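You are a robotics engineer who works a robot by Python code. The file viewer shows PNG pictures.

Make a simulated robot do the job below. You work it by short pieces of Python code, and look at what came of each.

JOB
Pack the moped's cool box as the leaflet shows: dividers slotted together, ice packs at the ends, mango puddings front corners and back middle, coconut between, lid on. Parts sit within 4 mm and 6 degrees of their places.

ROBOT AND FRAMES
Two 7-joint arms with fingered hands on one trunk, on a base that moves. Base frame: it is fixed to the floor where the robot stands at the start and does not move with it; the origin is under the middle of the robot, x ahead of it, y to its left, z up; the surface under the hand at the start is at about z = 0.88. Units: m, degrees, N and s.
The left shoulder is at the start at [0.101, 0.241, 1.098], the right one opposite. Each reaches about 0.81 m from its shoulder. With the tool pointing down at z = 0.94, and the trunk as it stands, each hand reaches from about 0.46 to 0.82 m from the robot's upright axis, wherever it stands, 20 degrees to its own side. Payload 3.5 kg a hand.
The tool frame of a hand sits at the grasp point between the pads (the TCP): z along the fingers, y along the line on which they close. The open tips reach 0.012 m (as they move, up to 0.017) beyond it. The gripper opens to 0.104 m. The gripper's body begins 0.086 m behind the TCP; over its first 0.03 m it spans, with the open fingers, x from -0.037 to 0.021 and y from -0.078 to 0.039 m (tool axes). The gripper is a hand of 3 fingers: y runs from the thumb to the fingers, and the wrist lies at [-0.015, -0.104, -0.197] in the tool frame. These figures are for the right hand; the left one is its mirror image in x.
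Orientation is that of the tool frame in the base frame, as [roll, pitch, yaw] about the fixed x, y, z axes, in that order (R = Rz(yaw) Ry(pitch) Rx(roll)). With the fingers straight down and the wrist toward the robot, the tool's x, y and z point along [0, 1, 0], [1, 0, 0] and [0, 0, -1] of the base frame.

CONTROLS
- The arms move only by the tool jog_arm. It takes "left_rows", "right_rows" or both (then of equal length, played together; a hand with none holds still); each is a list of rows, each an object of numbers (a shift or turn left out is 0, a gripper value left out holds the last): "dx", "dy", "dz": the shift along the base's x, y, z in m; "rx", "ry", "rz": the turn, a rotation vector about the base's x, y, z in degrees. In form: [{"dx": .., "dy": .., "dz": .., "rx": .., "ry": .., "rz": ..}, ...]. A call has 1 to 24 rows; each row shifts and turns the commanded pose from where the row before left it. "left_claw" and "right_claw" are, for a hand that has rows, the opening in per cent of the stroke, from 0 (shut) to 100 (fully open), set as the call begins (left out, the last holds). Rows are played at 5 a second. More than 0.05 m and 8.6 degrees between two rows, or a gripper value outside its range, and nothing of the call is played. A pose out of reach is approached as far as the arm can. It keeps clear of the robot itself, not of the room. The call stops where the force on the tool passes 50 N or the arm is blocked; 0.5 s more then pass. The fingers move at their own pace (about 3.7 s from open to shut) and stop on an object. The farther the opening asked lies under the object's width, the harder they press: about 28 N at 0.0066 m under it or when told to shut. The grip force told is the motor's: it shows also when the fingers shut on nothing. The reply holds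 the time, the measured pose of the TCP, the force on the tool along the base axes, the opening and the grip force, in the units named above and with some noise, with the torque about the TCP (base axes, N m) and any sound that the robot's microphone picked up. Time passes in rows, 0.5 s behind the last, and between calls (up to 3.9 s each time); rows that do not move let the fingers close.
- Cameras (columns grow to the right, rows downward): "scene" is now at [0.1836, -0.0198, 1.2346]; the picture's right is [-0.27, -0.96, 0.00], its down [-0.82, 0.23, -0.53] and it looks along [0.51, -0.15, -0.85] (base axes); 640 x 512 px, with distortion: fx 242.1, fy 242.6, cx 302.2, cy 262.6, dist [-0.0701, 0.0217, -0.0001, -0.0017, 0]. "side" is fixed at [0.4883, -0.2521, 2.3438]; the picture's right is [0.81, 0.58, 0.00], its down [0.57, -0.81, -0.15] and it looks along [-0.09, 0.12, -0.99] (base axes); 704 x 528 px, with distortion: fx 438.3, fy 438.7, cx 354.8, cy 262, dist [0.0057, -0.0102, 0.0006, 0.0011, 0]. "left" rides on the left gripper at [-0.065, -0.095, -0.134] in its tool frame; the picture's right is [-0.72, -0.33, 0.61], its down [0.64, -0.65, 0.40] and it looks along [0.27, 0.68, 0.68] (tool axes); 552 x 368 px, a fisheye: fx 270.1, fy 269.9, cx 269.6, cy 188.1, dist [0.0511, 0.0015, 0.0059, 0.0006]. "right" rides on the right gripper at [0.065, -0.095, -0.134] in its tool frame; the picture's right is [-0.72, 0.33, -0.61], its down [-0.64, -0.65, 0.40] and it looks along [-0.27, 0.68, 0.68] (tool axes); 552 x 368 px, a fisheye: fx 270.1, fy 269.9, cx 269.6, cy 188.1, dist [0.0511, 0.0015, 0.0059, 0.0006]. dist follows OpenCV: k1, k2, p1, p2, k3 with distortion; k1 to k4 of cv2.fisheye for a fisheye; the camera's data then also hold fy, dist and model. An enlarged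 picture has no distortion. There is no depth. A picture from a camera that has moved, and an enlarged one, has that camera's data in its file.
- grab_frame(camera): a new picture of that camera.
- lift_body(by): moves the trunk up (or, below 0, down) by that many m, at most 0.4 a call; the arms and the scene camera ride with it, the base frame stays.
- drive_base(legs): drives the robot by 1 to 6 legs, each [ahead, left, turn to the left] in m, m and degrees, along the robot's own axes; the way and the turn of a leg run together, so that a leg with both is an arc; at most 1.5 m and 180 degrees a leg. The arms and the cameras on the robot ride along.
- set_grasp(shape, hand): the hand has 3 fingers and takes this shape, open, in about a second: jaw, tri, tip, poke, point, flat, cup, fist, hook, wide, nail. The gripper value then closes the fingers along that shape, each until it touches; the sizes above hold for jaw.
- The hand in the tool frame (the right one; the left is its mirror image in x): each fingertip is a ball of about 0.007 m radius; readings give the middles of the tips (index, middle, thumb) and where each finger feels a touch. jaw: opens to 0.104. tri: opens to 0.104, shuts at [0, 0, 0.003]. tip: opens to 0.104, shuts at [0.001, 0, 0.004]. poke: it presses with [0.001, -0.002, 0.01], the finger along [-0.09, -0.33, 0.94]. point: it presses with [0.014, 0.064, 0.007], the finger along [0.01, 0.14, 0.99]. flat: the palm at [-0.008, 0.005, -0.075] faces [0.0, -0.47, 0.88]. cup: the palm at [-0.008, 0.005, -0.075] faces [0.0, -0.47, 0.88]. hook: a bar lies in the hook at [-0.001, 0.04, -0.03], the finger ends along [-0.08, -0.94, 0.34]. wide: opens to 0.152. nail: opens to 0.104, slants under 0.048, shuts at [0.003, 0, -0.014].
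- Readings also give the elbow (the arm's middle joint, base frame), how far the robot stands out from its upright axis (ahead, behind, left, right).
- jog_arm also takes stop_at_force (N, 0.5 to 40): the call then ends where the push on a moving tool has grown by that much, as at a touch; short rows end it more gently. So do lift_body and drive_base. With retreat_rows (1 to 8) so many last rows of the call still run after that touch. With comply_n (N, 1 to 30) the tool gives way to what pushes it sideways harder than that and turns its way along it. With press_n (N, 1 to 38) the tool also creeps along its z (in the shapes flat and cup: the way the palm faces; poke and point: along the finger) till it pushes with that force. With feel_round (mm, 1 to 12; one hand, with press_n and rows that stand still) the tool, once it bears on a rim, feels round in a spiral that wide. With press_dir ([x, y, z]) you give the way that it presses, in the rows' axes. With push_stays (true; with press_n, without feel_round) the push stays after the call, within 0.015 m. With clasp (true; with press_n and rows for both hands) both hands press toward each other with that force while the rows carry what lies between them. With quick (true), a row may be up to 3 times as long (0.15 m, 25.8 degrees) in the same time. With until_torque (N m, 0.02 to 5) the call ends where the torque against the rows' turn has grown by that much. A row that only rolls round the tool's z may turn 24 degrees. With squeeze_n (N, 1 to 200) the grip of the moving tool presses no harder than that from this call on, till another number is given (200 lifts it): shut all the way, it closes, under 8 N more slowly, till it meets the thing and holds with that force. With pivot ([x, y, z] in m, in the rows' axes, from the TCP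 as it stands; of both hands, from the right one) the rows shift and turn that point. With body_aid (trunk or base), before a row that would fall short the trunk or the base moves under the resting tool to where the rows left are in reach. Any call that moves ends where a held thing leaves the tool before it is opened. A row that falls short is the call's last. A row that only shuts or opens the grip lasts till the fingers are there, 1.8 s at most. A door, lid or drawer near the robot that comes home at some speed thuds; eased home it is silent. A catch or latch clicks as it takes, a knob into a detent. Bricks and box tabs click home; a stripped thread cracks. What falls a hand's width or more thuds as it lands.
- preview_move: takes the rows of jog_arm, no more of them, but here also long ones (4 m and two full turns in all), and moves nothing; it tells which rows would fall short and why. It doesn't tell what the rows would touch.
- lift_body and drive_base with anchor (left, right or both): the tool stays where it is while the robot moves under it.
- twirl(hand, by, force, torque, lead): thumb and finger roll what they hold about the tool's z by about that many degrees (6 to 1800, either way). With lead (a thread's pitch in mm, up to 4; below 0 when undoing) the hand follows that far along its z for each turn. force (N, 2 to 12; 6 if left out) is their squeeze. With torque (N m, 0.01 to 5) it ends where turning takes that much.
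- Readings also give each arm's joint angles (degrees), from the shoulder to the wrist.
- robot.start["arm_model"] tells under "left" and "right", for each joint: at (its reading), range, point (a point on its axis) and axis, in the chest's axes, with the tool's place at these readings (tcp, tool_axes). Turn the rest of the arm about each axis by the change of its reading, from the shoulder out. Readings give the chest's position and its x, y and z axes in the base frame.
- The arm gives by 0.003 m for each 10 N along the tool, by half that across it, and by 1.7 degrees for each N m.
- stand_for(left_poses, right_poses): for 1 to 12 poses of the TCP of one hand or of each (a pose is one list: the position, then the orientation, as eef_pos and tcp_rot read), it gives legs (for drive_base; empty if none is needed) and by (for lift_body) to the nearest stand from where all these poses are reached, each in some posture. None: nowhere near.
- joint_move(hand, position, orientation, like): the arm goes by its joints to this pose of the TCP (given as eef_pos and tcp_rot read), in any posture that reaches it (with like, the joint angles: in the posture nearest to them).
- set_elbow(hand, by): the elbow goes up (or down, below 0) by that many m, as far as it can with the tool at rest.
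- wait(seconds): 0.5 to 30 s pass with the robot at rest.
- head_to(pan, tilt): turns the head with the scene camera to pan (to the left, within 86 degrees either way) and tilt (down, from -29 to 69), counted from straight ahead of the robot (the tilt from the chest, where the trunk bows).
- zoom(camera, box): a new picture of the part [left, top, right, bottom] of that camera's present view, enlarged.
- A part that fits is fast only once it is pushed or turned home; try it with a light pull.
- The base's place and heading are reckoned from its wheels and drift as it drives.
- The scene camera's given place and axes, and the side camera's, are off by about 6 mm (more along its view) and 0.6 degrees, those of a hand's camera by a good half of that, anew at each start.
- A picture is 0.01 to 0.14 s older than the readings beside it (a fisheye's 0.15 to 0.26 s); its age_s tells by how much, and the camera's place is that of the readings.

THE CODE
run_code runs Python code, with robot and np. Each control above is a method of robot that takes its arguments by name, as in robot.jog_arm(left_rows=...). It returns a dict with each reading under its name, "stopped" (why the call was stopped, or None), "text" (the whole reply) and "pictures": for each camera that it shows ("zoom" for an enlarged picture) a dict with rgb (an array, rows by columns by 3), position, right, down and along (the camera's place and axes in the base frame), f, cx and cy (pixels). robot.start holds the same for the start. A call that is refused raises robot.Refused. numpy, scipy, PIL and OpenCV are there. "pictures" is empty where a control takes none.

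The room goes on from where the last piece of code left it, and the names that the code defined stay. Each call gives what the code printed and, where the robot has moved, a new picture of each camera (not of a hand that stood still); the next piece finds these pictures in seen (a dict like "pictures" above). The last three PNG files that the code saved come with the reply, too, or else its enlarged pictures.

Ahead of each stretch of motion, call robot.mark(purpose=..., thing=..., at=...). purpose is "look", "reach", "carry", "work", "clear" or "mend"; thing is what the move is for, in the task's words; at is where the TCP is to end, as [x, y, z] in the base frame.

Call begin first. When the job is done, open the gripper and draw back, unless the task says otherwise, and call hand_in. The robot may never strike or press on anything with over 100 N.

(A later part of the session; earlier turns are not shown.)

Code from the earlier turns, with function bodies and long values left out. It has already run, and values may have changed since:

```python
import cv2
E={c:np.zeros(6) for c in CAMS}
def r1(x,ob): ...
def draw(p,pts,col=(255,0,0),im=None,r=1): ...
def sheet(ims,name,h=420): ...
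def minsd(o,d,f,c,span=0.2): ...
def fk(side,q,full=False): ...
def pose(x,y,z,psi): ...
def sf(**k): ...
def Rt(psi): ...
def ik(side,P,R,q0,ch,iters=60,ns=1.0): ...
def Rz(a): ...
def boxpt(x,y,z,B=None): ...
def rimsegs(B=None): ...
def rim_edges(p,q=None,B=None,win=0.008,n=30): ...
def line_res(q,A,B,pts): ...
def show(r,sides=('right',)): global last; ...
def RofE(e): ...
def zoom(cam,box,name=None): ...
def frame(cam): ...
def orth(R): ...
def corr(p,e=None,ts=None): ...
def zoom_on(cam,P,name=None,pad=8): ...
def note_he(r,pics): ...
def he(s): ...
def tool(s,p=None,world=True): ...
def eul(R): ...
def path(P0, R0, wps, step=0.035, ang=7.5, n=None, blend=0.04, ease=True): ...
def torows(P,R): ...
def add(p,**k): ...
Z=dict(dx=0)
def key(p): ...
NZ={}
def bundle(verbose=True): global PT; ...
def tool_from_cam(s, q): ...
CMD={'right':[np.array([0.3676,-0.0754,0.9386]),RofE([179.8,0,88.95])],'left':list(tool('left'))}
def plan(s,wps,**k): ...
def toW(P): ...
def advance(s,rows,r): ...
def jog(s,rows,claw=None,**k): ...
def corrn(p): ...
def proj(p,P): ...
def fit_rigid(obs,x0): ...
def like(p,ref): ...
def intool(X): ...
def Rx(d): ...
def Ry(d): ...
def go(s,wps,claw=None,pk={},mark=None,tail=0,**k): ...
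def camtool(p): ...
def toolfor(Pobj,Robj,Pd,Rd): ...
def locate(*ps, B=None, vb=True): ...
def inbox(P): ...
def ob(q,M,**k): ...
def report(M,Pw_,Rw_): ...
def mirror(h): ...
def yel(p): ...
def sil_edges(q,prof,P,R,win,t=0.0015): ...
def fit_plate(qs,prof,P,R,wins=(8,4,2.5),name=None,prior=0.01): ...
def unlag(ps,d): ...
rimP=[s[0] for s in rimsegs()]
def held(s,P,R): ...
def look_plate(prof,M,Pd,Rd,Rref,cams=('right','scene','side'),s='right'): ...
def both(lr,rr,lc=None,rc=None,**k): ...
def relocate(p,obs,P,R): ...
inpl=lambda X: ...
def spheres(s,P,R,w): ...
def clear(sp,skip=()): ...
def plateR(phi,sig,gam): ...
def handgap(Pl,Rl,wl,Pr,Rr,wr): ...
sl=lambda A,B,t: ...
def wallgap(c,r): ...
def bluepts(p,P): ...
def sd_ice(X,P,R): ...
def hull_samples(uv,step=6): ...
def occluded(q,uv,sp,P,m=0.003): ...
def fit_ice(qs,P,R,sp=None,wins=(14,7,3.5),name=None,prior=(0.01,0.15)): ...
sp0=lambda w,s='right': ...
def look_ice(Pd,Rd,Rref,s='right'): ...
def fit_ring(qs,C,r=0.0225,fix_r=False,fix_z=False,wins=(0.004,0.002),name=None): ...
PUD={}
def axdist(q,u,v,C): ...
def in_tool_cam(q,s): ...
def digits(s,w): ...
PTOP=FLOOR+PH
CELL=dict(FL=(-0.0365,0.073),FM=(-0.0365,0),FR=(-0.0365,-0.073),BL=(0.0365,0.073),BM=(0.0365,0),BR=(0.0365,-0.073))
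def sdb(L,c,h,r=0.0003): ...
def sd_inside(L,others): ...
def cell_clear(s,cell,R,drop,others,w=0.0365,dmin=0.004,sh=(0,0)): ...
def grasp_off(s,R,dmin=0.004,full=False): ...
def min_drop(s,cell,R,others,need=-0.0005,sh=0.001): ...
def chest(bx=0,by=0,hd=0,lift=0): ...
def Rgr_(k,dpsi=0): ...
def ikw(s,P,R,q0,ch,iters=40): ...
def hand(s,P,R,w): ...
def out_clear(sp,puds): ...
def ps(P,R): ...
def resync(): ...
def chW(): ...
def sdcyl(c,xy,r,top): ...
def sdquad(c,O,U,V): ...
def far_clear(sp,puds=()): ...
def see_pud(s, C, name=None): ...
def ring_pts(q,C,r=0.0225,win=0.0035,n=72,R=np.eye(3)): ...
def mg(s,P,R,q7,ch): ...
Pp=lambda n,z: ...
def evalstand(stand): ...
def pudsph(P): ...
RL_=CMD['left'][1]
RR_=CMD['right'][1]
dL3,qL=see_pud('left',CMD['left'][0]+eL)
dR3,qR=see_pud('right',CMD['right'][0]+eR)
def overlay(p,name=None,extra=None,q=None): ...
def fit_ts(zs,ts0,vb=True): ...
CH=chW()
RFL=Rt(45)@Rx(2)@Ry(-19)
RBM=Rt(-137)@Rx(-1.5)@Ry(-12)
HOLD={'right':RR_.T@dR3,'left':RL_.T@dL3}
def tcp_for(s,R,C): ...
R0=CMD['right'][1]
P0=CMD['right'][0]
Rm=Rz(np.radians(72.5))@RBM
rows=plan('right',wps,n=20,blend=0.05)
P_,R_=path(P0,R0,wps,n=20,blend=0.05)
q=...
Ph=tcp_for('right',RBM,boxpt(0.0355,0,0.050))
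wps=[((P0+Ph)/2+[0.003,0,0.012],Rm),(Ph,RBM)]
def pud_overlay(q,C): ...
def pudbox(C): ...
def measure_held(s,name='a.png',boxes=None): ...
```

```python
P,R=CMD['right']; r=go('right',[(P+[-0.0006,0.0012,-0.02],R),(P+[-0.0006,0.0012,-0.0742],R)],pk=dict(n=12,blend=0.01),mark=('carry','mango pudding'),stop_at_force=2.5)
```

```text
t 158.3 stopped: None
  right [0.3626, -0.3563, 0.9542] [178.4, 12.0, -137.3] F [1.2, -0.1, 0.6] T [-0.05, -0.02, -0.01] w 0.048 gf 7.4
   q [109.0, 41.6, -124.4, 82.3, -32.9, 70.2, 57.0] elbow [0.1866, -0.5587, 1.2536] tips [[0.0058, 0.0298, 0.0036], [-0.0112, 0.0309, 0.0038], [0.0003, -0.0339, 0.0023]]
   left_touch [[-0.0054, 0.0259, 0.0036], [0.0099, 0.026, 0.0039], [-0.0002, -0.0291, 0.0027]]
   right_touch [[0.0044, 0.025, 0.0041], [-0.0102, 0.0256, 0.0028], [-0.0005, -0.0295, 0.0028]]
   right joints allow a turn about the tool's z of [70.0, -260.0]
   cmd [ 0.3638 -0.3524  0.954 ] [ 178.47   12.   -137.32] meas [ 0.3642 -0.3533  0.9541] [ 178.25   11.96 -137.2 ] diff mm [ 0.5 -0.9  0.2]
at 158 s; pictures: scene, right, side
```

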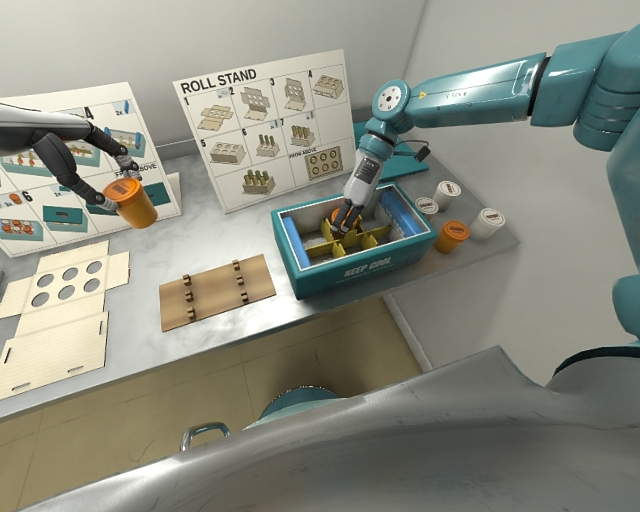

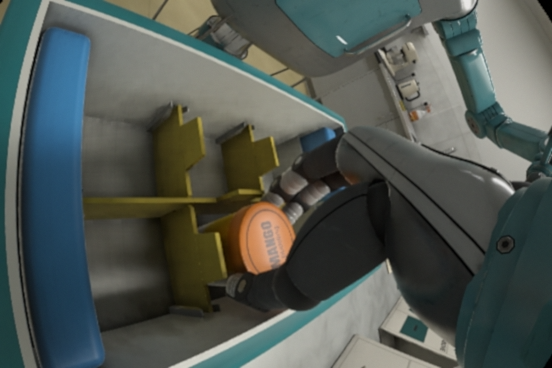

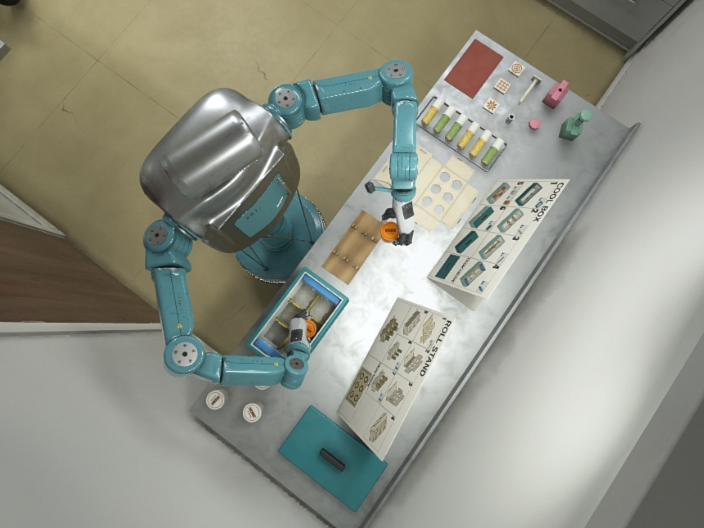

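```python
x,y=measure_held('right',boxes=[[0,0,200,368],[120,0,350,368]])
```

```text
locate right [[(1, 25), (2, 27), (3, 7)], [(1, 27), (3, 5)]] [ 3.1 -1.5 -2.1  1.   0.2  0.4] rms 0.13
ring [ 0.3682 -0.3527  0.9638  0.0225] [('right', 44)] med 0.19
 hand cam: in box [ 0.036  -0.0019 -0.0189]  expected [ 0.0349  0.0012 -0.0242]
ring [0.0033 0.0009 0.0056 0.0225] [('right', 44)] med 0.19
 in hand [-4.2 -1.4 -4.9] [-5.2 -0.1 -3.6]
locate scene [[(0, 30), (1, 30), (2, 30), (3, 20)]] [ 0.3  0.   0.  -0.1 -0.5 -0.3] rms 0.07
ring [ 0.368  -0.3516  0.9629  0.0225] [('right', 44), ('scene', 17), ('side', 40)] med 0.51
 all cams: in box [ 0.0358 -0.0008 -0.0199]
at 158 s; pictures: a.png
```

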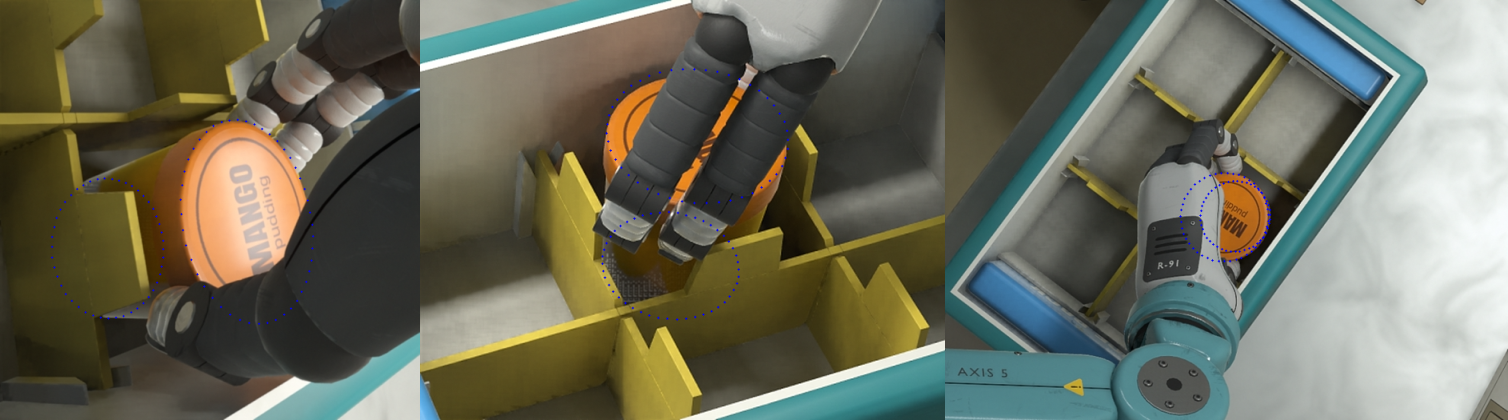

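```python
P,R=CMD['right']; Pn=P+[0,0,0.05]
robot.mark(purpose='clear',thing='mango pudding',at=[float(v) for v in Pn])
rows=[Z,Z]+[dict(dz=d) for d in (0.003,0.007,0.012,0.014,0.014)]
r=jog('right',rows,52)
```

```text
t 160.5 stopped: None
  right [0.3638, -0.3575, 1.0039] [178.5, 12.0, -137.3] F [-0.1, -0.6, 0.1] T [-0.01, -0.02, 0.02] w 0.0546 gf 0.1
   q [115.3, 42.4, -124.6, 83.7, -31.0, 74.1, 59.9] elbow [0.1743, -0.5654, 1.2808] tips [[0.0058, 0.0332, 0.0035], [-0.0107, 0.0342, 0.0042], [0.0, -0.0346, 0.0033]]
   left_touch [[-0.005, 0.0263, 0.0037], [0.0101, 0.026, 0.0044], [0.0, -0.0291, 0.0028]]
   right joints allow a turn about the tool's z of [70.0, -250.0]
   cmd [ 0.3638 -0.3524  1.004 ] [ 178.47   12.   -137.32] meas [ 0.3648 -0.3547  1.0044] [ 178.24   11.97 -137.01] diff mm [ 1.  -2.3  0.4]
at 161 s; pictures: scene, right, side
```

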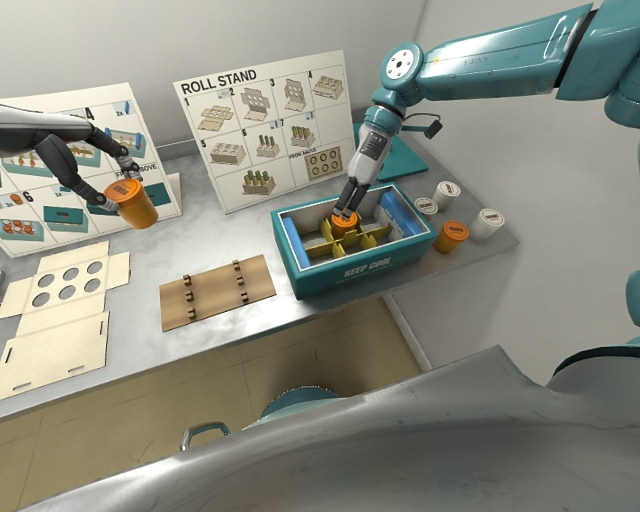

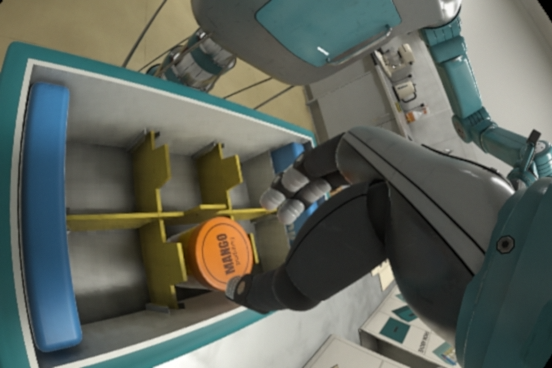

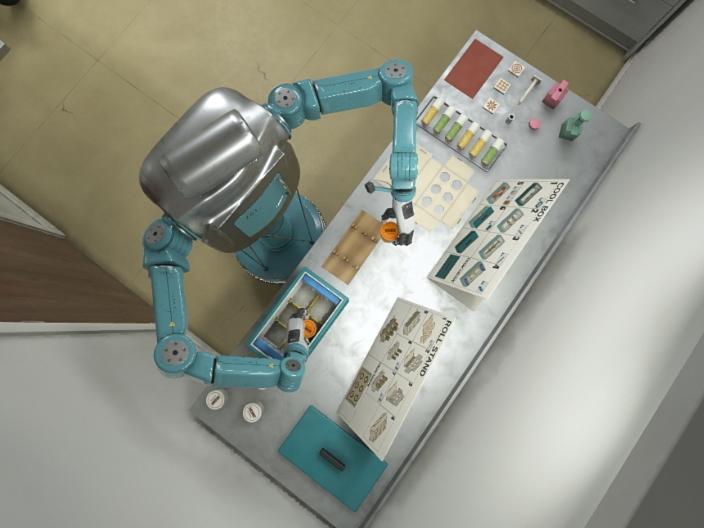

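```python
def check_cells(cells,name='a.png',cams=('scene','side')):
    nz={}
    for c in cams:
        z=zoom_on(c,rimP); locate(z); nz[c]=NZ[key(z)]
    ims=[]
    for k in cells:
        C=boxpt(*CELL[k],PTOP); qs=[corr(zoom_on(c,pudbox(C),pad=8 if c=='scene' else 25),E[c]+nz[c]) for c in cams]
        x=fit_ring(qs,C,fix_r=True,wins=(0.005,0.003,0.002)); print(k,'off mm',np.round((inbox(x[:3])-[*CELL[k],PTOP])*1000,1)); ims+=[pud_overlay(q,x) for q in qs]
    sheet(ims[:4],name)
check_cells(['BM'])
def see_free(k,cams=('scene',)):
    C=PUD[k][:3]; qs=[corr(zoom_on(c,pudbox(C),pad=8 if c=='scene' else 25)) for c in cams]; return fit_ring(qs,C,fix_r=True,fix_z=True)
for k in ('m1','c1','c2','c3'): print(k,PUD[k][:2],see_free(k)[:2])
def track(s,P_,R_,st=2,q=None):
    q=np.array(last[s+'_joint angles'],float) if q is None else q
    for i in list(range(0,len(P_)-1,st))+[len(P_)-1]:
        q,m,e,pts=ik(s,P_[i],R_[i].as_matrix(),q,CH); print(i,np.round(P_[i],3),np.round(q),round(m),round(e,4),'elbow',np.round(pts[3],3))
    return q
for dp in (0,10,20,30):
    R=Rgr_('FR',dp); off=grasp_off('right',R,0.0045); P=PUD['m1'][:3]+off[0]; print(dp,off,out_clear(hand('right',P,R,0.043),['c1','c2','c3']),mg('right',P,R,100,CH))
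```

```text
locate scene [[(0, 30), (1, 30), (2, 30), (3, 22)]] [ 0.2  0.  -0.1 -0.2 -0.4 -0.3] rms 0.06
locate side [[(0, 30), (1, 30), (2, 14), (3, 20)]] [ 0.  -0.  -0.1 -0.   0.1  0.3] rms 0.05
ring [ 0.3677 -0.3514  0.9607  0.0225] [('scene', 45), ('side', 47)] med 0.22
BM off mm [-0.9 -0.6  1.4]
ring [ 0.2609 -0.5815  0.9468  0.0225] [('scene', 72)] med 0.14
m1 [ 0.2611 -0.5814] [ 0.2609 -0.5815]
ring [ 0.347  -0.5603  0.9468  0.0225] [('scene', 72)] med 0.13
c1 [ 0.347 -0.56 ] [ 0.347  -0.5603]
ring [ 0.2638 -0.6922  0.9468  0.0225] [('scene', 72)] med 0.11
c2 [ 0.2639 -0.6918] [ 0.2638 -0.6922]
ring [ 0.3787 -0.6556  0.9468  0.0225] [('scene', 72)] med 0.17
c3 [ 0.3789 -0.6555] [ 0.3787 -0.6556]
0 (array([-0.0005,  0.0007, -0.0028]), array([0.0057, 0.0109, 0.0045]), np.float64(0.033033556121131395)) (2, 'c1') 48
10 (array([-0.0006,  0.0006, -0.0028]), array([0.0057, 0.0109, 0.0045]), np.float64(0.03303355612228999)) (9, 'c1') 42
20 (array([-0.0007,  0.0005, -0.0028]), array([0.0057, 0.0109, 0.0045]), np.float64(0.033033556118453856)) (17, 'c1') 36
30 (array([-0.0008,  0.0004, -0.0028]), array([0.0057, 0.0109, 0.0045]), np.float64(0.033033556110109996)) (18, 'box') 30
at 161 s; pictures: a.png
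```

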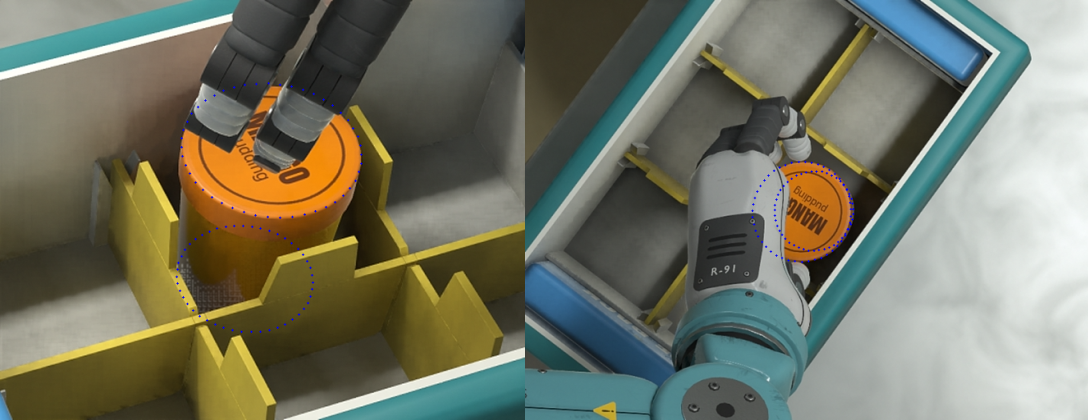

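```python
Rg=Rgr_('FR',20); Pg=PUD['m1'][:3]+grasp_off('right',Rg,0.0045)[0]
P,R=CMD['right']
wr=[(P+[-0.005,-0.015,0.025],sl(R,Rg,0.03)),(Pg+[0,0,0.085],Rg),(Pg+[0,0,0.03],Rg)]
PhL=tcp_for('left',RFL,boxpt(-0.0358,0.0723,0.05))
wl=[(PhL+[0.0,0.005,0.05],RFL),(PhL,RFL)]
Pr,Rr=path(P,R,wr,n=18,blend=0.04); Pl,Rl=path(*CMD['left'],wl,n=18,blend=0.04)
rr=torows(Pr,Rr); ll=torows(Pl,Rl)
print(robot.preview_move(left_rows=ll,right_rows=rr)['text'],max(np.linalg.norm([w['rx'],w['ry'],w['rz']]) for w in rr+ll))
for i in range(19): print(i,out_clear(hand('right',Pr[i],Rr[i].as_matrix(),0.043),['m1','c1','c2','c3']),out_clear(pudsph(Pl[i]),[]),handgap(Pl[i],Rl[i].as_matrix(),0.032,Pr[i],Rr[i].as_matrix(),0.043))
track('right',Pr,Rr,3); track('left',Pl,Rl,3)
```

```text
every row is in reach
left fingertips at the last pose, as now bent (base frame): [[0.315, -0.308, 1.028], [0.327, -0.298, 1.022], [0.274, -0.259, 1.029]]
right fingertips at the last pose, as now bent (base frame): [[0.268, -0.549, 0.971], [0.282, -0.556, 0.966], [0.244, -0.614, 0.972]] 5.276527614688565
0 (9, 'box') (206, 'box') 0.315
1 (19, 'box') (197, 'box') 0.308
2 (31, 'box') (177, 'box') 0.295
3 (32, 'box') (158, 'box') 0.286
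4 (32, 'box') (139, 'box') 0.278
5 (32, 'box') (121, 'box') 0.27
6 (31, 'box') (103, 'box') 0.263
7 (31, 'box') (86, 'box') 0.256
8 (33, 'box') (70, 'box') 0.25
9 (37, 'box') (56, 'box') 0.244
10 (36, 'box') (44, 'box') 0.239
11 (35, 'box') (36, 'box') 0.234
12 (34, 'box') (33, 'box') 0.23
13 (34, 'box') (30, 'box') 0.224
14 (38, 'box') (28, 'box') 0.219
15 (35, 'wall') (22, 'box') 0.215
16 (29, 'wall') (7, 'box') 0.213
17 (27, 'm1') (-14, 'box') 0.211
18 (17, 'm1') (-25, 'box') 0.21
0 [ 0.364 -0.352  1.004] [ 101.   47. -102.   84.  -45.   81.   70.] 34 0.0 elbow [ 0.172 -0.576  1.233]
3 [ 0.349 -0.388  1.029] [ 105.   53. -102.   86.  -44.   83.   77.] 32 0.0 elbow [ 0.146 -0.598  1.244]
6 [ 0.328 -0.435  1.029] [ 104.   62. -101.   88.  -45.   84.   88.] 31 0.0 elbow [ 0.109 -0.623  1.238]
9 [ 0.306 -0.482  1.029] [ 104.   69. -101.   88.  -46.   85.   98.] 30 0.0 elbow [ 0.073 -0.641  1.232]
12 [ 0.284 -0.529  1.029] [ 104.   76. -100.   87.  -48.   87.  108.] 28 0.0 elbow [ 0.04  -0.652  1.228]
15 [ 0.263 -0.575  1.027] [103.  81. -98.  83. -50.  89. 116.] 26 0.0 elbow [ 0.014 -0.659  1.224]
18 [ 0.26  -0.581  0.974] [ 90.  81. -94.  82. -50.  83. 112.] 32 0.0 elbow [ 0.015 -0.658  1.21 ]
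0 [0.412 0.02  1.117] [ 99.  58. -77. 112.  90. -65.  41.] 32 0.0 elbow [0.19  0.348 1.234]
3 [ 0.392 -0.03   1.111] [101.  52. -80. 115.  87. -63.  47.] 29 0.0 elbow [0.212 0.327 1.241]
6 [ 0.369 -0.09   1.104] [102.  44. -83. 116.  84. -61.  54.] 28 0.0 elbow [0.24  0.291 1.246]
9 [ 0.346 -0.15   1.097] [103.  34. -85. 115.  80. -60.  60.] 29 0.0 elbow [0.265 0.245 1.251]
12 [ 0.323 -0.21   1.09 ] [103.  23. -87. 111.  78. -59.  64.] 33 0.0 elbow [0.284 0.192 1.255]
15 [ 0.301 -0.267  1.079] [103.  13. -88. 106.  76. -58.  65.] 36 0.0 elbow [0.292 0.137 1.254]
18 [ 0.298 -0.279  1.032] [ 95.  11. -89. 105.  68. -57.  66.] 34 0.0 elbow [0.294 0.126 1.214]
at 161 s; pictures: scene, side
```

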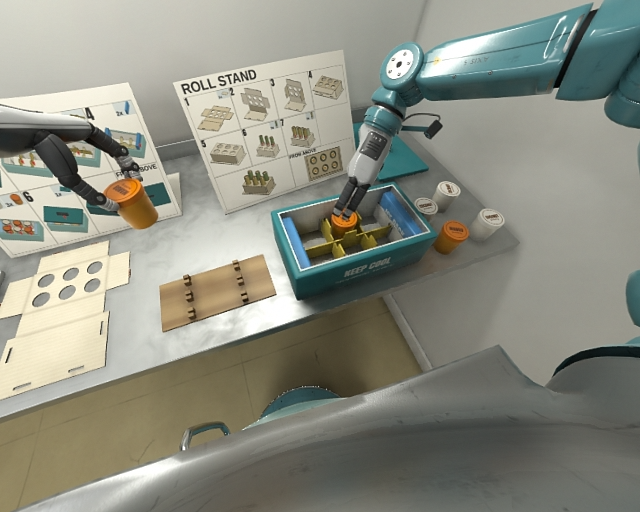

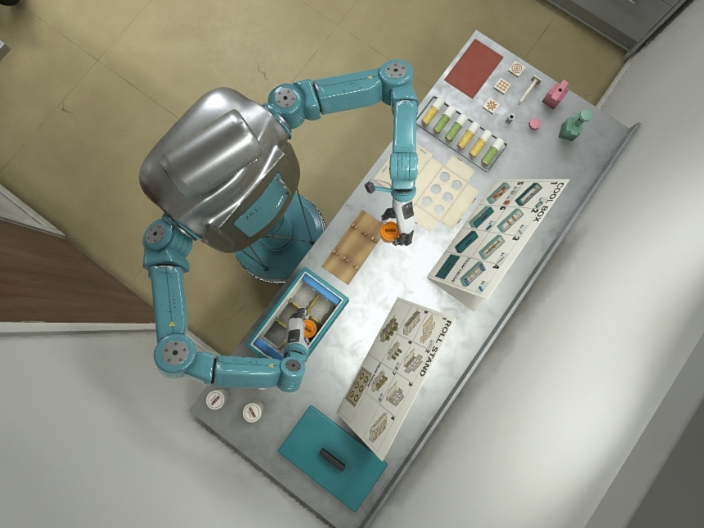

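```python
robot.mark(purpose='carry',thing='mango pudding',at=[float(v) for v in PhL])
r=both(ll+[Z],rr+[Z],rc=70)
x,y=measure_held('left')
```

```text
t 165.5 stopped: None
  left [0.2986, -0.2811, 1.0288] [-177.6, 19.0, 45.7] F [0.7, 0.1, -1.2] T [-0.01, 0.0, 0.03] w 0.0489 gf 8.1
   q [89.7, 10.2, -83.9, 104.3, 65.1, -62.3, 63.3] elbow [0.2956, 0.1229, 1.1893] tips [[-0.006, 0.0305, 0.0034], [0.011, 0.0311, 0.0041], [-0.0001, -0.0337, 0.0025]]
  right [0.2613, -0.5837, 0.9726] [-178.0, -18.3, 154.3] F [0.9, -0.5, 0.2] T [-0.02, -0.01, -0.02] w 0.0734 gf 0.0
   q [112.1, 79.0, -120.8, 80.9, -44.8, 79.8, 108.8] elbow [0.0218, -0.6588, 1.2306] tips [[0.0061, 0.0434, 0.0036], [-0.0111, 0.0431, 0.0033], [0.0, -0.044, 0.0028]]
   left_touch [[-0.0054, 0.0254, 0.0035], [0.0101, 0.0261, 0.0042], [0.0004, -0.0286, 0.0027]]
   left joints allow a turn about the tool's z of [120.0, -100.0]
   right joints allow a turn about the tool's z of [40.0, -300.0]
   cmd [ 0.2985 -0.2789  1.032 ] [-177.88   18.99   45.69] meas [ 0.2992 -0.2785  1.0292] [-177.64   19.12   46.17] diff mm [ 0.8  0.4 -2.8]
   cmd [ 0.2604 -0.5809  0.974 ] [-177.9   -17.99  154.35] meas [ 0.2627 -0.5815  0.973 ] [-177.99  -18.26  154.57] diff mm [ 2.3 -0.7 -1. ]
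locate left [[(0, 30), (1, 30), (2, 9), (3, 14)], [(0, 30), (1, 30), (2, 30), (3, 14)]] [-1.  -0.8  1.3  0.6  1.8 -0.6] rms 0.24
ring [ 0.3003 -0.279   1.0298  0.0225] [('left', 45)] med 0.05
 hand cam: in box [-0.0326  0.0711  0.0471]  expected [-0.0358  0.0723  0.05  ]
ring [-0.001   0.0011  0.0007  0.0225] [('left', 45)] med 0.15
 in hand [-0.1 -1.6 -0.6] [-0.3 -1.8 -0.7]
locate scene [[(0, 30), (1, 30), (2, 30), (3, 20)]] [ 0.1 -0.  -0.  -0.1 -0.2 -0.1] rms 0.11
ring [ 0.2998 -0.2785  1.0312  0.0225] [('left', 45), ('scene', 47), ('side', 34)] med 0.19
 all cams: in box [-0.0331  0.0716  0.0485]
at 165 s; pictures: scene, right, left, side, a.png
```

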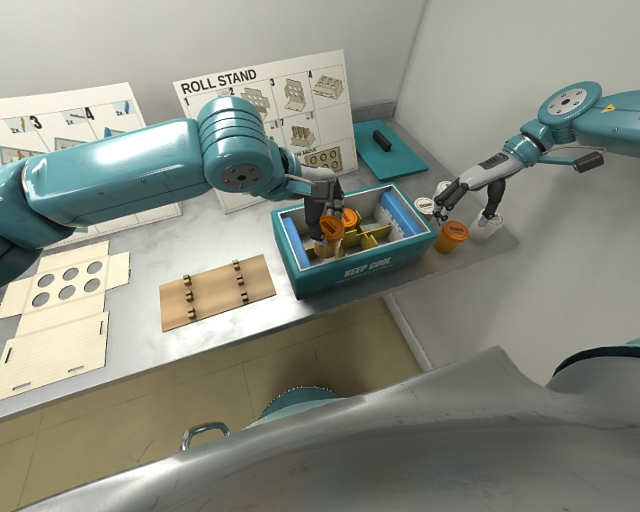

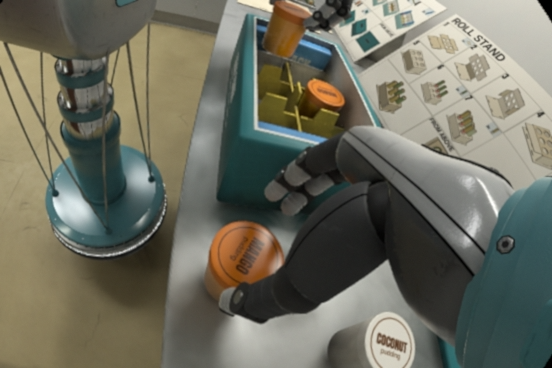

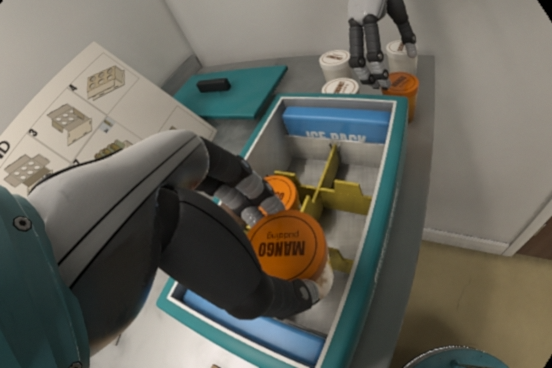

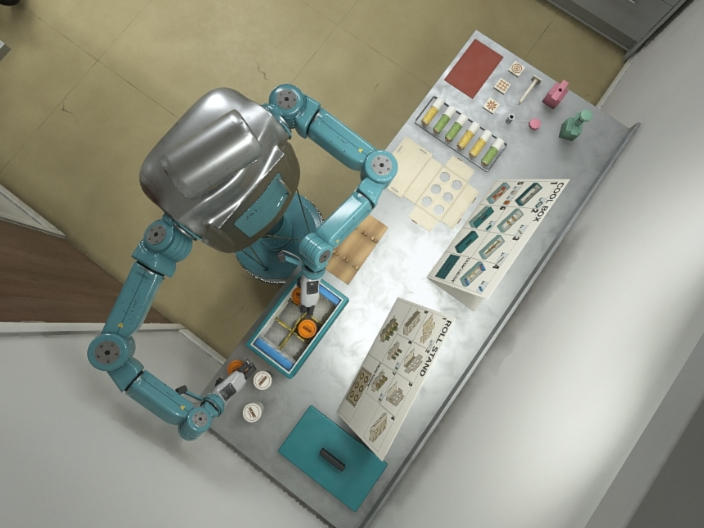

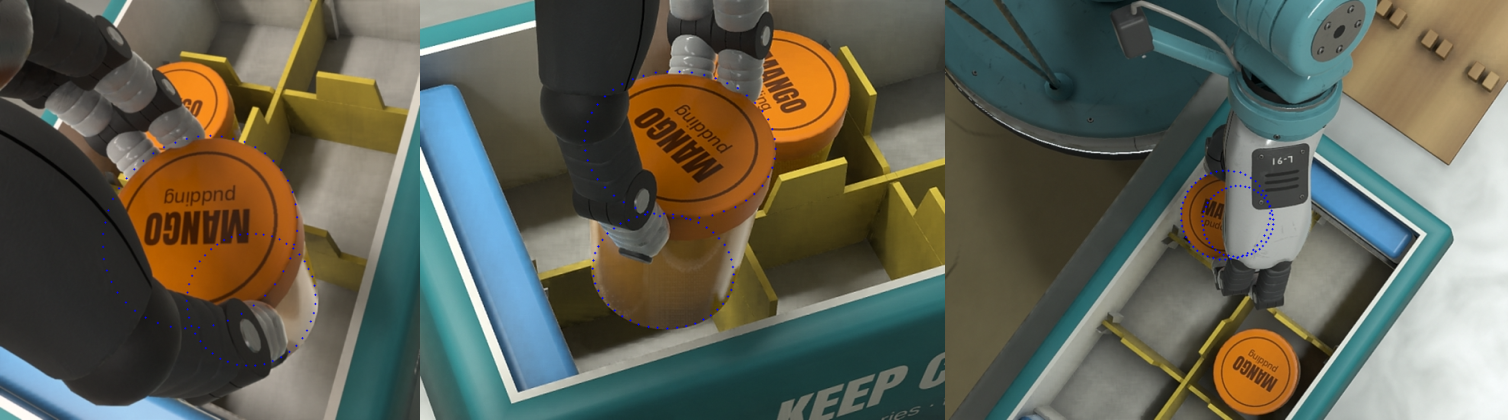

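```python
P,R=CMD['left']; r=go('left',[(P+[-0.0027,0.0007,-0.02],R),(P+[-0.0027,0.0007,-0.0715],R)],pk=dict(n=12,blend=0.01),mark=('carry','mango pudding'),stop_at_force=2.5)
x,y=measure_held('left',boxes=[[352,0,552,368],[202,0,432,368]])
```

```text
t 168.8 stopped: None
  left [0.2973, -0.2818, 0.9589] [-177.7, 19.0, 45.7] F [-0.1, 0.3, -1.6] T [0.0, 0.03, 0.0] w 0.0489 gf 7.9
   q [82.8, 10.4, -89.7, 103.1, 56.2, -56.8, 64.5] elbow [0.2896, 0.1214, 1.1439] tips [[-0.006, 0.0305, 0.0034], [0.011, 0.0311, 0.0041], [-0.0001, -0.0337, 0.0025]]
   left_touch [[-0.0057, 0.0266, 0.0046], [0.01, 0.0259, 0.0042], [-0.0003, -0.0291, 0.0026]]
   left joints allow a turn about the tool's z of [120.0, -100.0]
   cmd [ 0.2958 -0.2782  0.9605] [-177.88   18.99   45.69] meas [ 0.2968 -0.2782  0.9587] [-177.6    19.06   46.12] diff mm [ 1.   0.  -1.8]
locate left [[(0, 20), (1, 30), (3, 10)], [(0, 18), (1, 30), (2, 30), (3, 15)]] [-1.6 -4.4 -0.7  2.2  0.8 -1.7] rms 0.25
ring [ 0.297  -0.2797  0.9628  0.0225] [('left', 46)] med 0.17
 hand cam: in box [-0.0359  0.0703 -0.02  ]  expected [-0.0385  0.073  -0.0215]
ring [-0.001   0.0012  0.0007  0.0225] [('left', 45)] med 0.15
 in hand [-0.1 -1.6 -0.6] [-0.3 -1.8 -0.7]
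locate scene [[(0, 16), (1, 30), (2, 30), (3, 21)]] [ 0.3  0.1  0.  -0.1 -0.4 -0.3] rms 0.07
ring [ 0.2968 -0.2787  0.9631  0.0225] [('left', 45), ('scene', 33), ('side', 34)] med 1.31
 all cams: in box [-0.0362  0.0713 -0.0197]
at 169 s; pictures: scene, left, side, a.png
```

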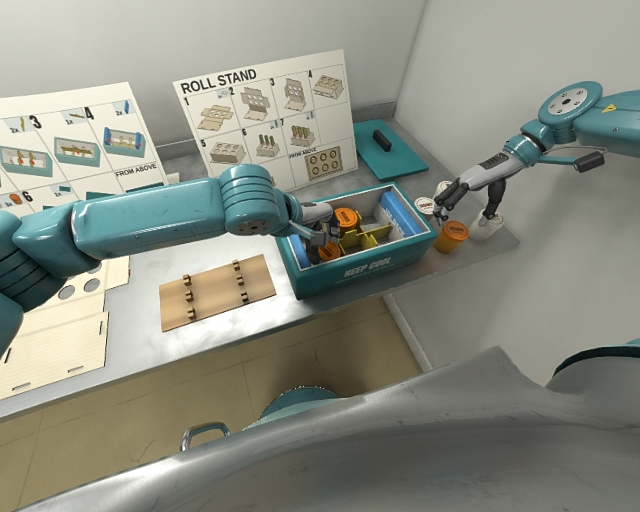

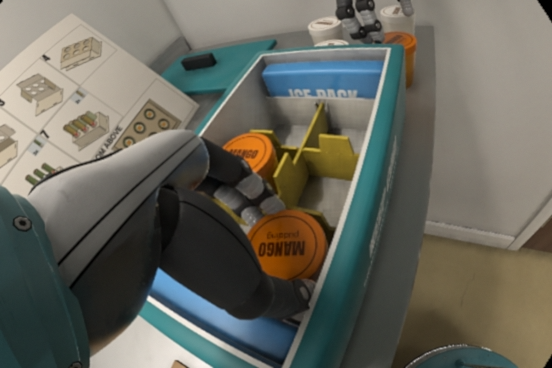

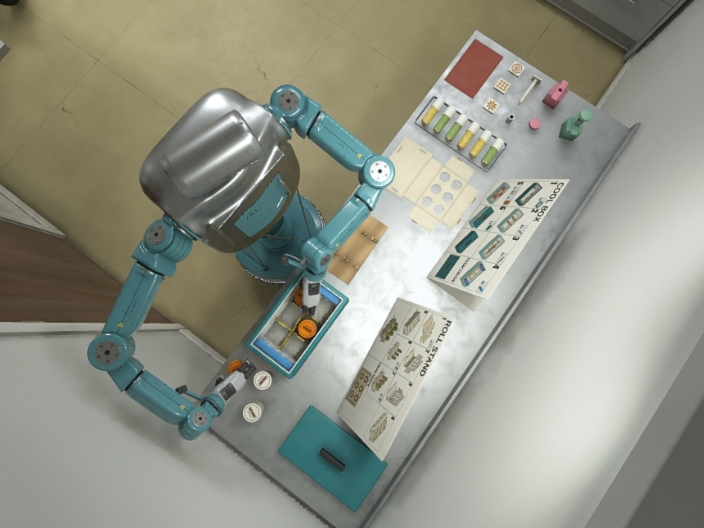

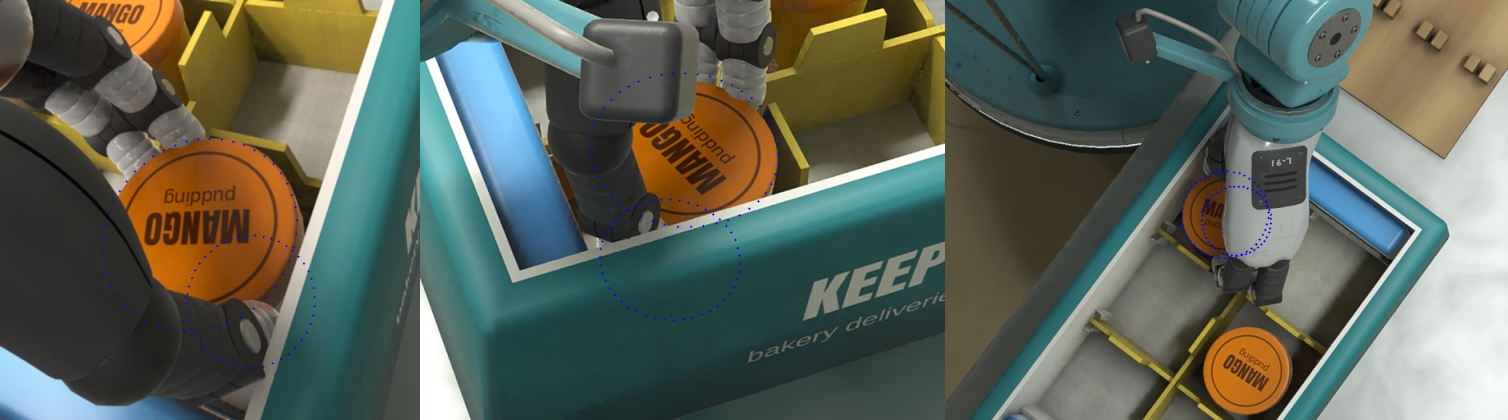

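```python
r=jog('left',[dict(dz=-0.001),dict(dz=-0.001)],stop_at_force=2.5)
P,R=CMD['left']; robot.mark(purpose='clear',thing='mango pudding',at=[float(v) for v in P+[0,0,0.05]])
r=jog('left',[Z,Z]+[dict(dz=d) for d in (0.003,0.007,0.012,0.014,0.014)],52)
check_cells(['FL'])
```

```text
t 169.4 stopped: None
  left [0.2947, -0.2814, 0.9592] [-177.7, 19.0, 45.7] F [-0.6, -0.1, 0.4] T [0.0, -0.04, 0.04] w 0.0489 gf 7.9
   q [82.7, 10.4, -89.8, 103.0, 56.0, -56.7, 64.5] elbow [0.2897, 0.1199, 1.1468] tips [[-0.006, 0.0305, 0.0034], [0.011, 0.0311, 0.0041], [-0.0001, -0.0337, 0.0025]]
   left_touch [[-0.0053, 0.025, 0.004], [0.0094, 0.0262, 0.0039], [0.0002, -0.0287, 0.0029]]
   left joints allow a turn about the tool's z of [120.0, -100.0]
   cmd [ 0.2958 -0.2782  0.9585] [-177.88   18.99   45.69] meas [ 0.2956 -0.2788  0.9583] [-177.73   19.19   46.14] diff mm [-0.2 -0.6 -0.2]
t 171.7 stopped: None
  left [0.2961, -0.2813, 1.0073] [-177.5, 19.2, 45.8] F [-0.2, 0.1, -0.3] T [-0.03, -0.01, -0.02] w 0.0545 gf 0.0
   q [87.9, 10.5, -86.5, 104.9, 61.9, -60.2, 64.8] elbow [0.2952, 0.1209, 1.1763] tips [[-0.0057, 0.0337, 0.004], [0.0116, 0.0343, 0.0036], [0.0005, -0.0358, 0.0025]]
   left joints allow a turn about the tool's z of [120.0, -100.0]
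   cmd [ 0.2958 -0.2782  1.0085] [-177.88   18.99   45.69] meas [ 0.2959 -0.2777  1.007 ] [-177.62   19.2    46.25] diff mm [ 0.2  0.4 -1.5]
locate scene [[(0, 28), (1, 30), (2, 30), (3, 15)]] [ 0.2  0.1  0.  -0.1 -0.1 -0.4] rms 0.07
locate side [[(0, 19), (1, 25), (2, 30), (3, 30)]] [ 0.  -0.  -0.1 -0.   0.1  0.4] rms 0.05
ring [ 0.2964 -0.2781  0.9605  0.0225] [('scene', 54), ('side', 29)] med 0.25
FL off mm [-0.1 -1.1  1.1]
at 172 s; pictures: scene, left, side, a.png
```

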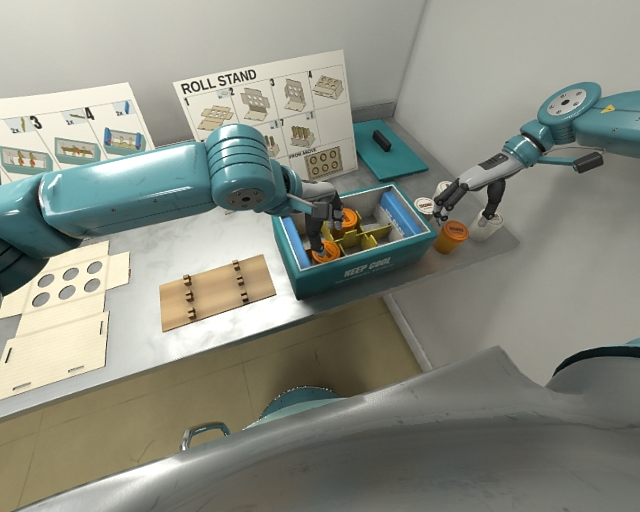

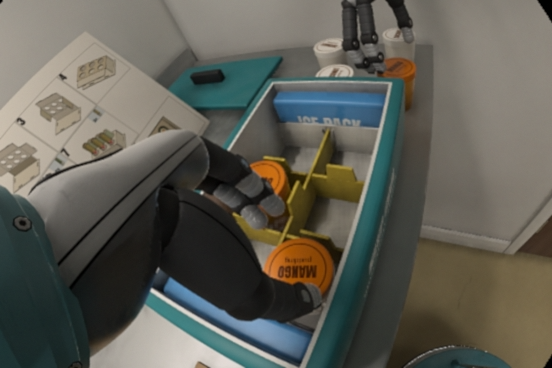

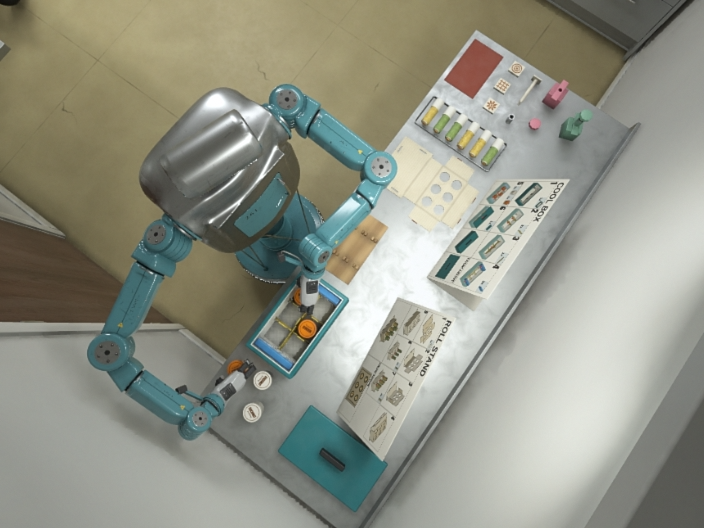

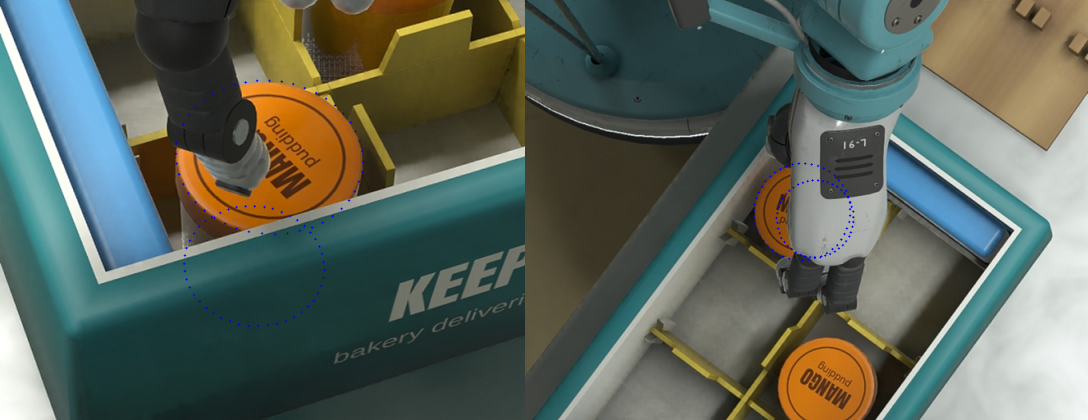

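```python
PTOP=-0.0222
d,q=see_pud('right',PUD['m1'][:3],'a.png'); print('rel',d,'expected by cmd',PUD['m1'][:3]-CMD['right'][0],'by meas',PUD['m1'][:3]-tool('right')[0])
zs=[zoom_on('right',rimP)]; locate(*zs); qn=corrn(zs[0]); qo=corr(zs[0]); print(qn['position']-qo['position'])
```

```text
ring [-0.0019  0.0001 -0.028   0.0225] [('right', 44)] med 0.09
rel [-0.0019  0.0001 -0.028 ] expected by cmd [ 0.0007 -0.0005 -0.0272] by meas [-0.001   0.0009 -0.0263]
locate right [[(0, 18), (1, 30), (2, 10), (3, 24)]] [ 1.2 -1.8 -0.2 -2.3  0.7 -1.4] rms 0.06
[0.0008 0.0013 0.0016]
at 172 s; pictures: a.png
```

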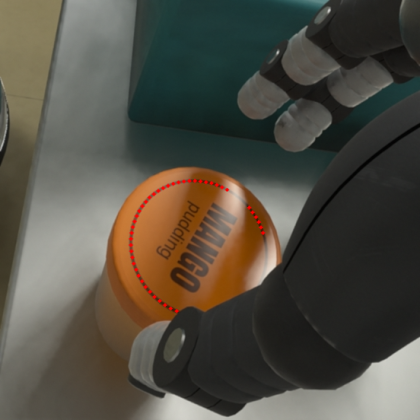

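```python
P,R=CMD['right']; Pg=P+[-0.0023,0.0007,-0.0303]
rr=plan('right',[(Pg,R)],n=6)
PL,RL=CMD['left']; Ppark=np.array([0.37,0.06,1.09]); Rpark=Rz(np.radians(15))@RL
ll=plan('left',[(PL+[0.003,0.015,0.035],RL),(Ppark,Rpark)],n=11)
robot.mark(purpose='reach',thing='mango pudding',at=[float(v) for v in Pg])
r=both(ll,rr)
d,q=see_pud('right',PUD['m1'][:3],'a.png'); print(d,-grasp_off('right',R,0.0045)[0])
```

```text
t 174.4 stopped: None
  left [0.3726, 0.0555, 1.0889] [-177.5, 19.4, 60.6] F [0.6, -0.9, -0.5] T [-0.04, -0.01, 0.0] w 0.054 gf 0.1
   q [91.0, 68.7, -72.4, 119.3, 94.6, -62.8, 31.6] elbow [0.1489, 0.3774, 1.2146] tips [[-0.0057, 0.0337, 0.004], [0.0116, 0.0343, 0.0036], [0.0, -0.0352, 0.0028]]
  right [0.2573, -0.5821, 0.9437] [-178.0, -18.3, 154.2] F [0.2, 0.9, 0.0] T [0.0, -0.01, 0.03] w 0.0734 gf 0.1
   q [107.8, 78.1, -121.7, 80.2, -43.6, 75.9, 105.4] elbow [0.026, -0.6591, 1.2223] tips [[0.0061, 0.0434, 0.0036], [-0.0111, 0.0431, 0.0033], [0.0, -0.044, 0.0028]]
   left joints allow a turn about the tool's z of [180.0, -170.0]
   right joints allow a turn about the tool's z of [40.0, -300.0]
   cmd [0.37 0.06 1.09] [-177.88   18.99   60.69] meas [0.3701 0.0585 1.0889] [-177.6    19.48   60.88] diff mm [ 0.1 -1.5 -1.1]
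   cmd [ 0.2581 -0.5802  0.9437] [-177.9   -17.99  154.35] meas [ 0.2594 -0.5801  0.9431] [-178.03  -18.3   154.59] diff mm [ 1.3  0.  -0.5]
ring [ 0.0006 -0.0011  0.002   0.0225] [('right', 47)] med 0.13
[ 0.0006 -0.0011  0.002 ] [ 0.0007 -0.0005  0.0028]
at 174 s; pictures: scene, right, left, side, a.png
```

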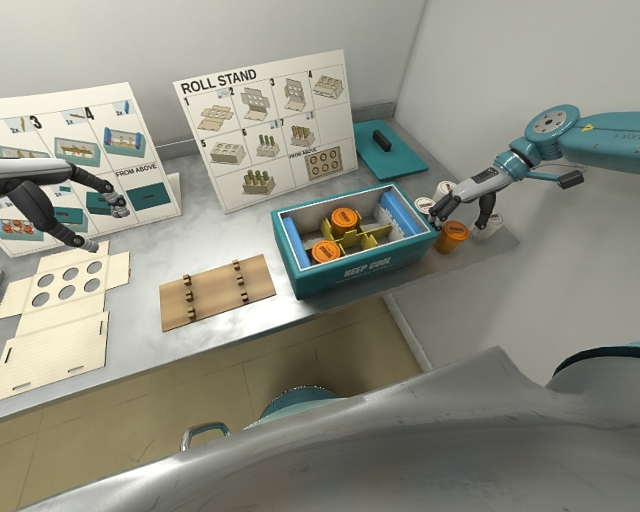

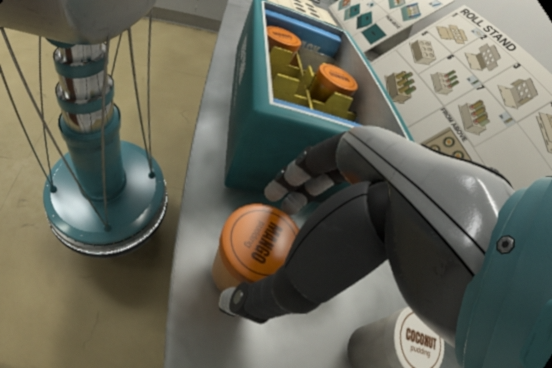

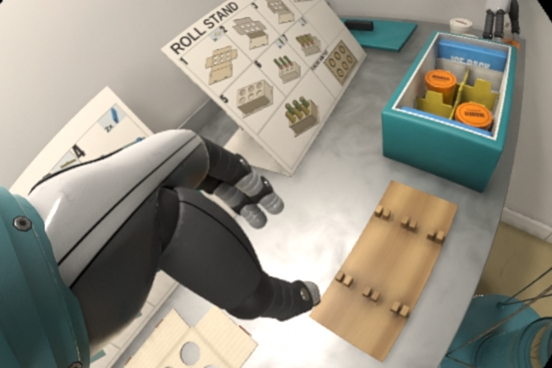

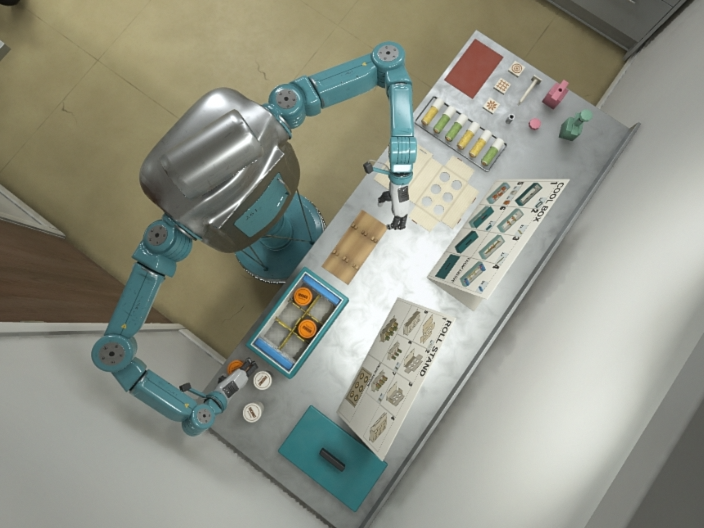

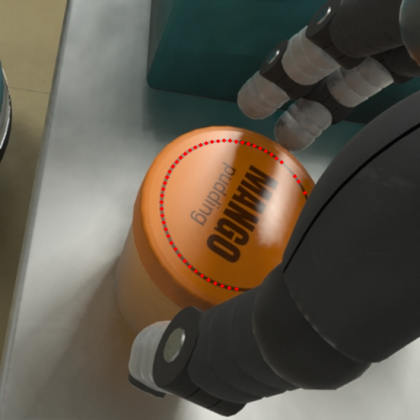

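```python
r=jog('right',[dict(dz=-0.0007)]+[Z]*5,0,squeeze_n=8)
d,q=see_pud('right',PUD['m1'][:3],'a.png'); HOLD['right']=tool('right')[1].T@d; print(HOLD['right'])
RFR=Rgr_('FR'); P,R=CMD['right']
print([(p,min_drop('right','FR',Rgr_('FR',p),['BM','FL'])) for p in range(-6,7,2)])
Ph=tcp_for('right',RFR,boxpt(-0.0358,-0.0723,0.052))
wps=[(P+[0,0.005,0.075],R),(np.r_[P[0]+0.005,P[1]+0.04,1.07],sl(R,RFR,0.2)),(np.r_[Ph[:2],1.07],RFR),(Ph,RFR)]
P_,R_=path(P,R,wps,n=16,blend=0.035); print(robot.preview_move(right_rows=torows(P_,R_))['text'])
print([out_clear(pudsph(p),['c1','c2'])[0] for p in P_]); track('right',P_,R_,4)
```

```text
t 176.9 stopped: None
  right [0.2571, -0.583, 0.9417] [-178.0, -18.3, 154.2] F [-0.3, -0.4, -1.4] T [0.0, 0.04, -0.01] w 0.0498 gf 8.4
   q [107.6, 78.1, -121.7, 80.2, -43.5, 75.8, 105.3] elbow [0.0231, -0.6556, 1.2182] tips [[0.0052, 0.0301, 0.0036], [-0.0099, 0.0309, 0.0034], [0.0001, -0.035, 0.0031]]
   left_mean force [-0.01, 0.04, 0.21]
   right_mean force [-0.33, -0.01, -0.21]
   right_touch [[0.0049, 0.0262, 0.0037], [-0.0095, 0.0249, 0.0039], [-0.0002, -0.0291, 0.0024]]
   right joints allow a turn about the tool's z of [40.0, -300.0]
   cmd [ 0.2581 -0.5802  0.943 ] [-177.9   -17.99  154.35] meas [ 0.2594 -0.5804  0.9418] [-178.01  -18.2   154.52] diff mm [ 1.3 -0.2 -1.1]
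ring [ 0.0008 -0.0012  0.003   0.0225] [('right', 38)] med 0.10
[-0.0002 -0.0008 -0.0032]
[(-6, 30), (-4, 30), (-2, 12), (0, 0), (2, 2), (4, 4), (6, 6)]
every row is in reach
right fingertips at the last pose, as now bent (base frame): [[0.312, -0.397, 1.029], [0.324, -0.408, 1.023], [0.27, -0.447, 1.03]]
[29, 29, 28, 28, 32, 33, 27, 25, 21, 14, 13, 13, 13, 12, 3, -15, -25]
0 [ 0.258 -0.58   0.943] [ 84.  80. -92.  81. -50.  79. 109.] 36 0.0 elbow [ 0.018 -0.657  1.201]
4 [ 0.258 -0.574  1.012] [ 95.  82. -93.  85. -51.  87. 118.] 28 0.0 elbow [ 0.008 -0.66   1.217]
8 [ 0.266 -0.529  1.07 ] [105.  83. -92.  95. -51.  85. 135.] 30 0.0 elbow [ 0.003 -0.66   1.228]
12 [ 0.287 -0.452  1.07 ] [111.  81. -99. 108. -56.  69. 156.] 16 0.0 elbow [ 0.013 -0.658  1.235]
16 [ 0.295 -0.421  1.032] [ 113.   79. -109.  113.  -61.   57.  162.] 10 0.0 elbow [ 0.024 -0.656  1.236]
at 177 s; pictures: scene, right, side, a.png
```

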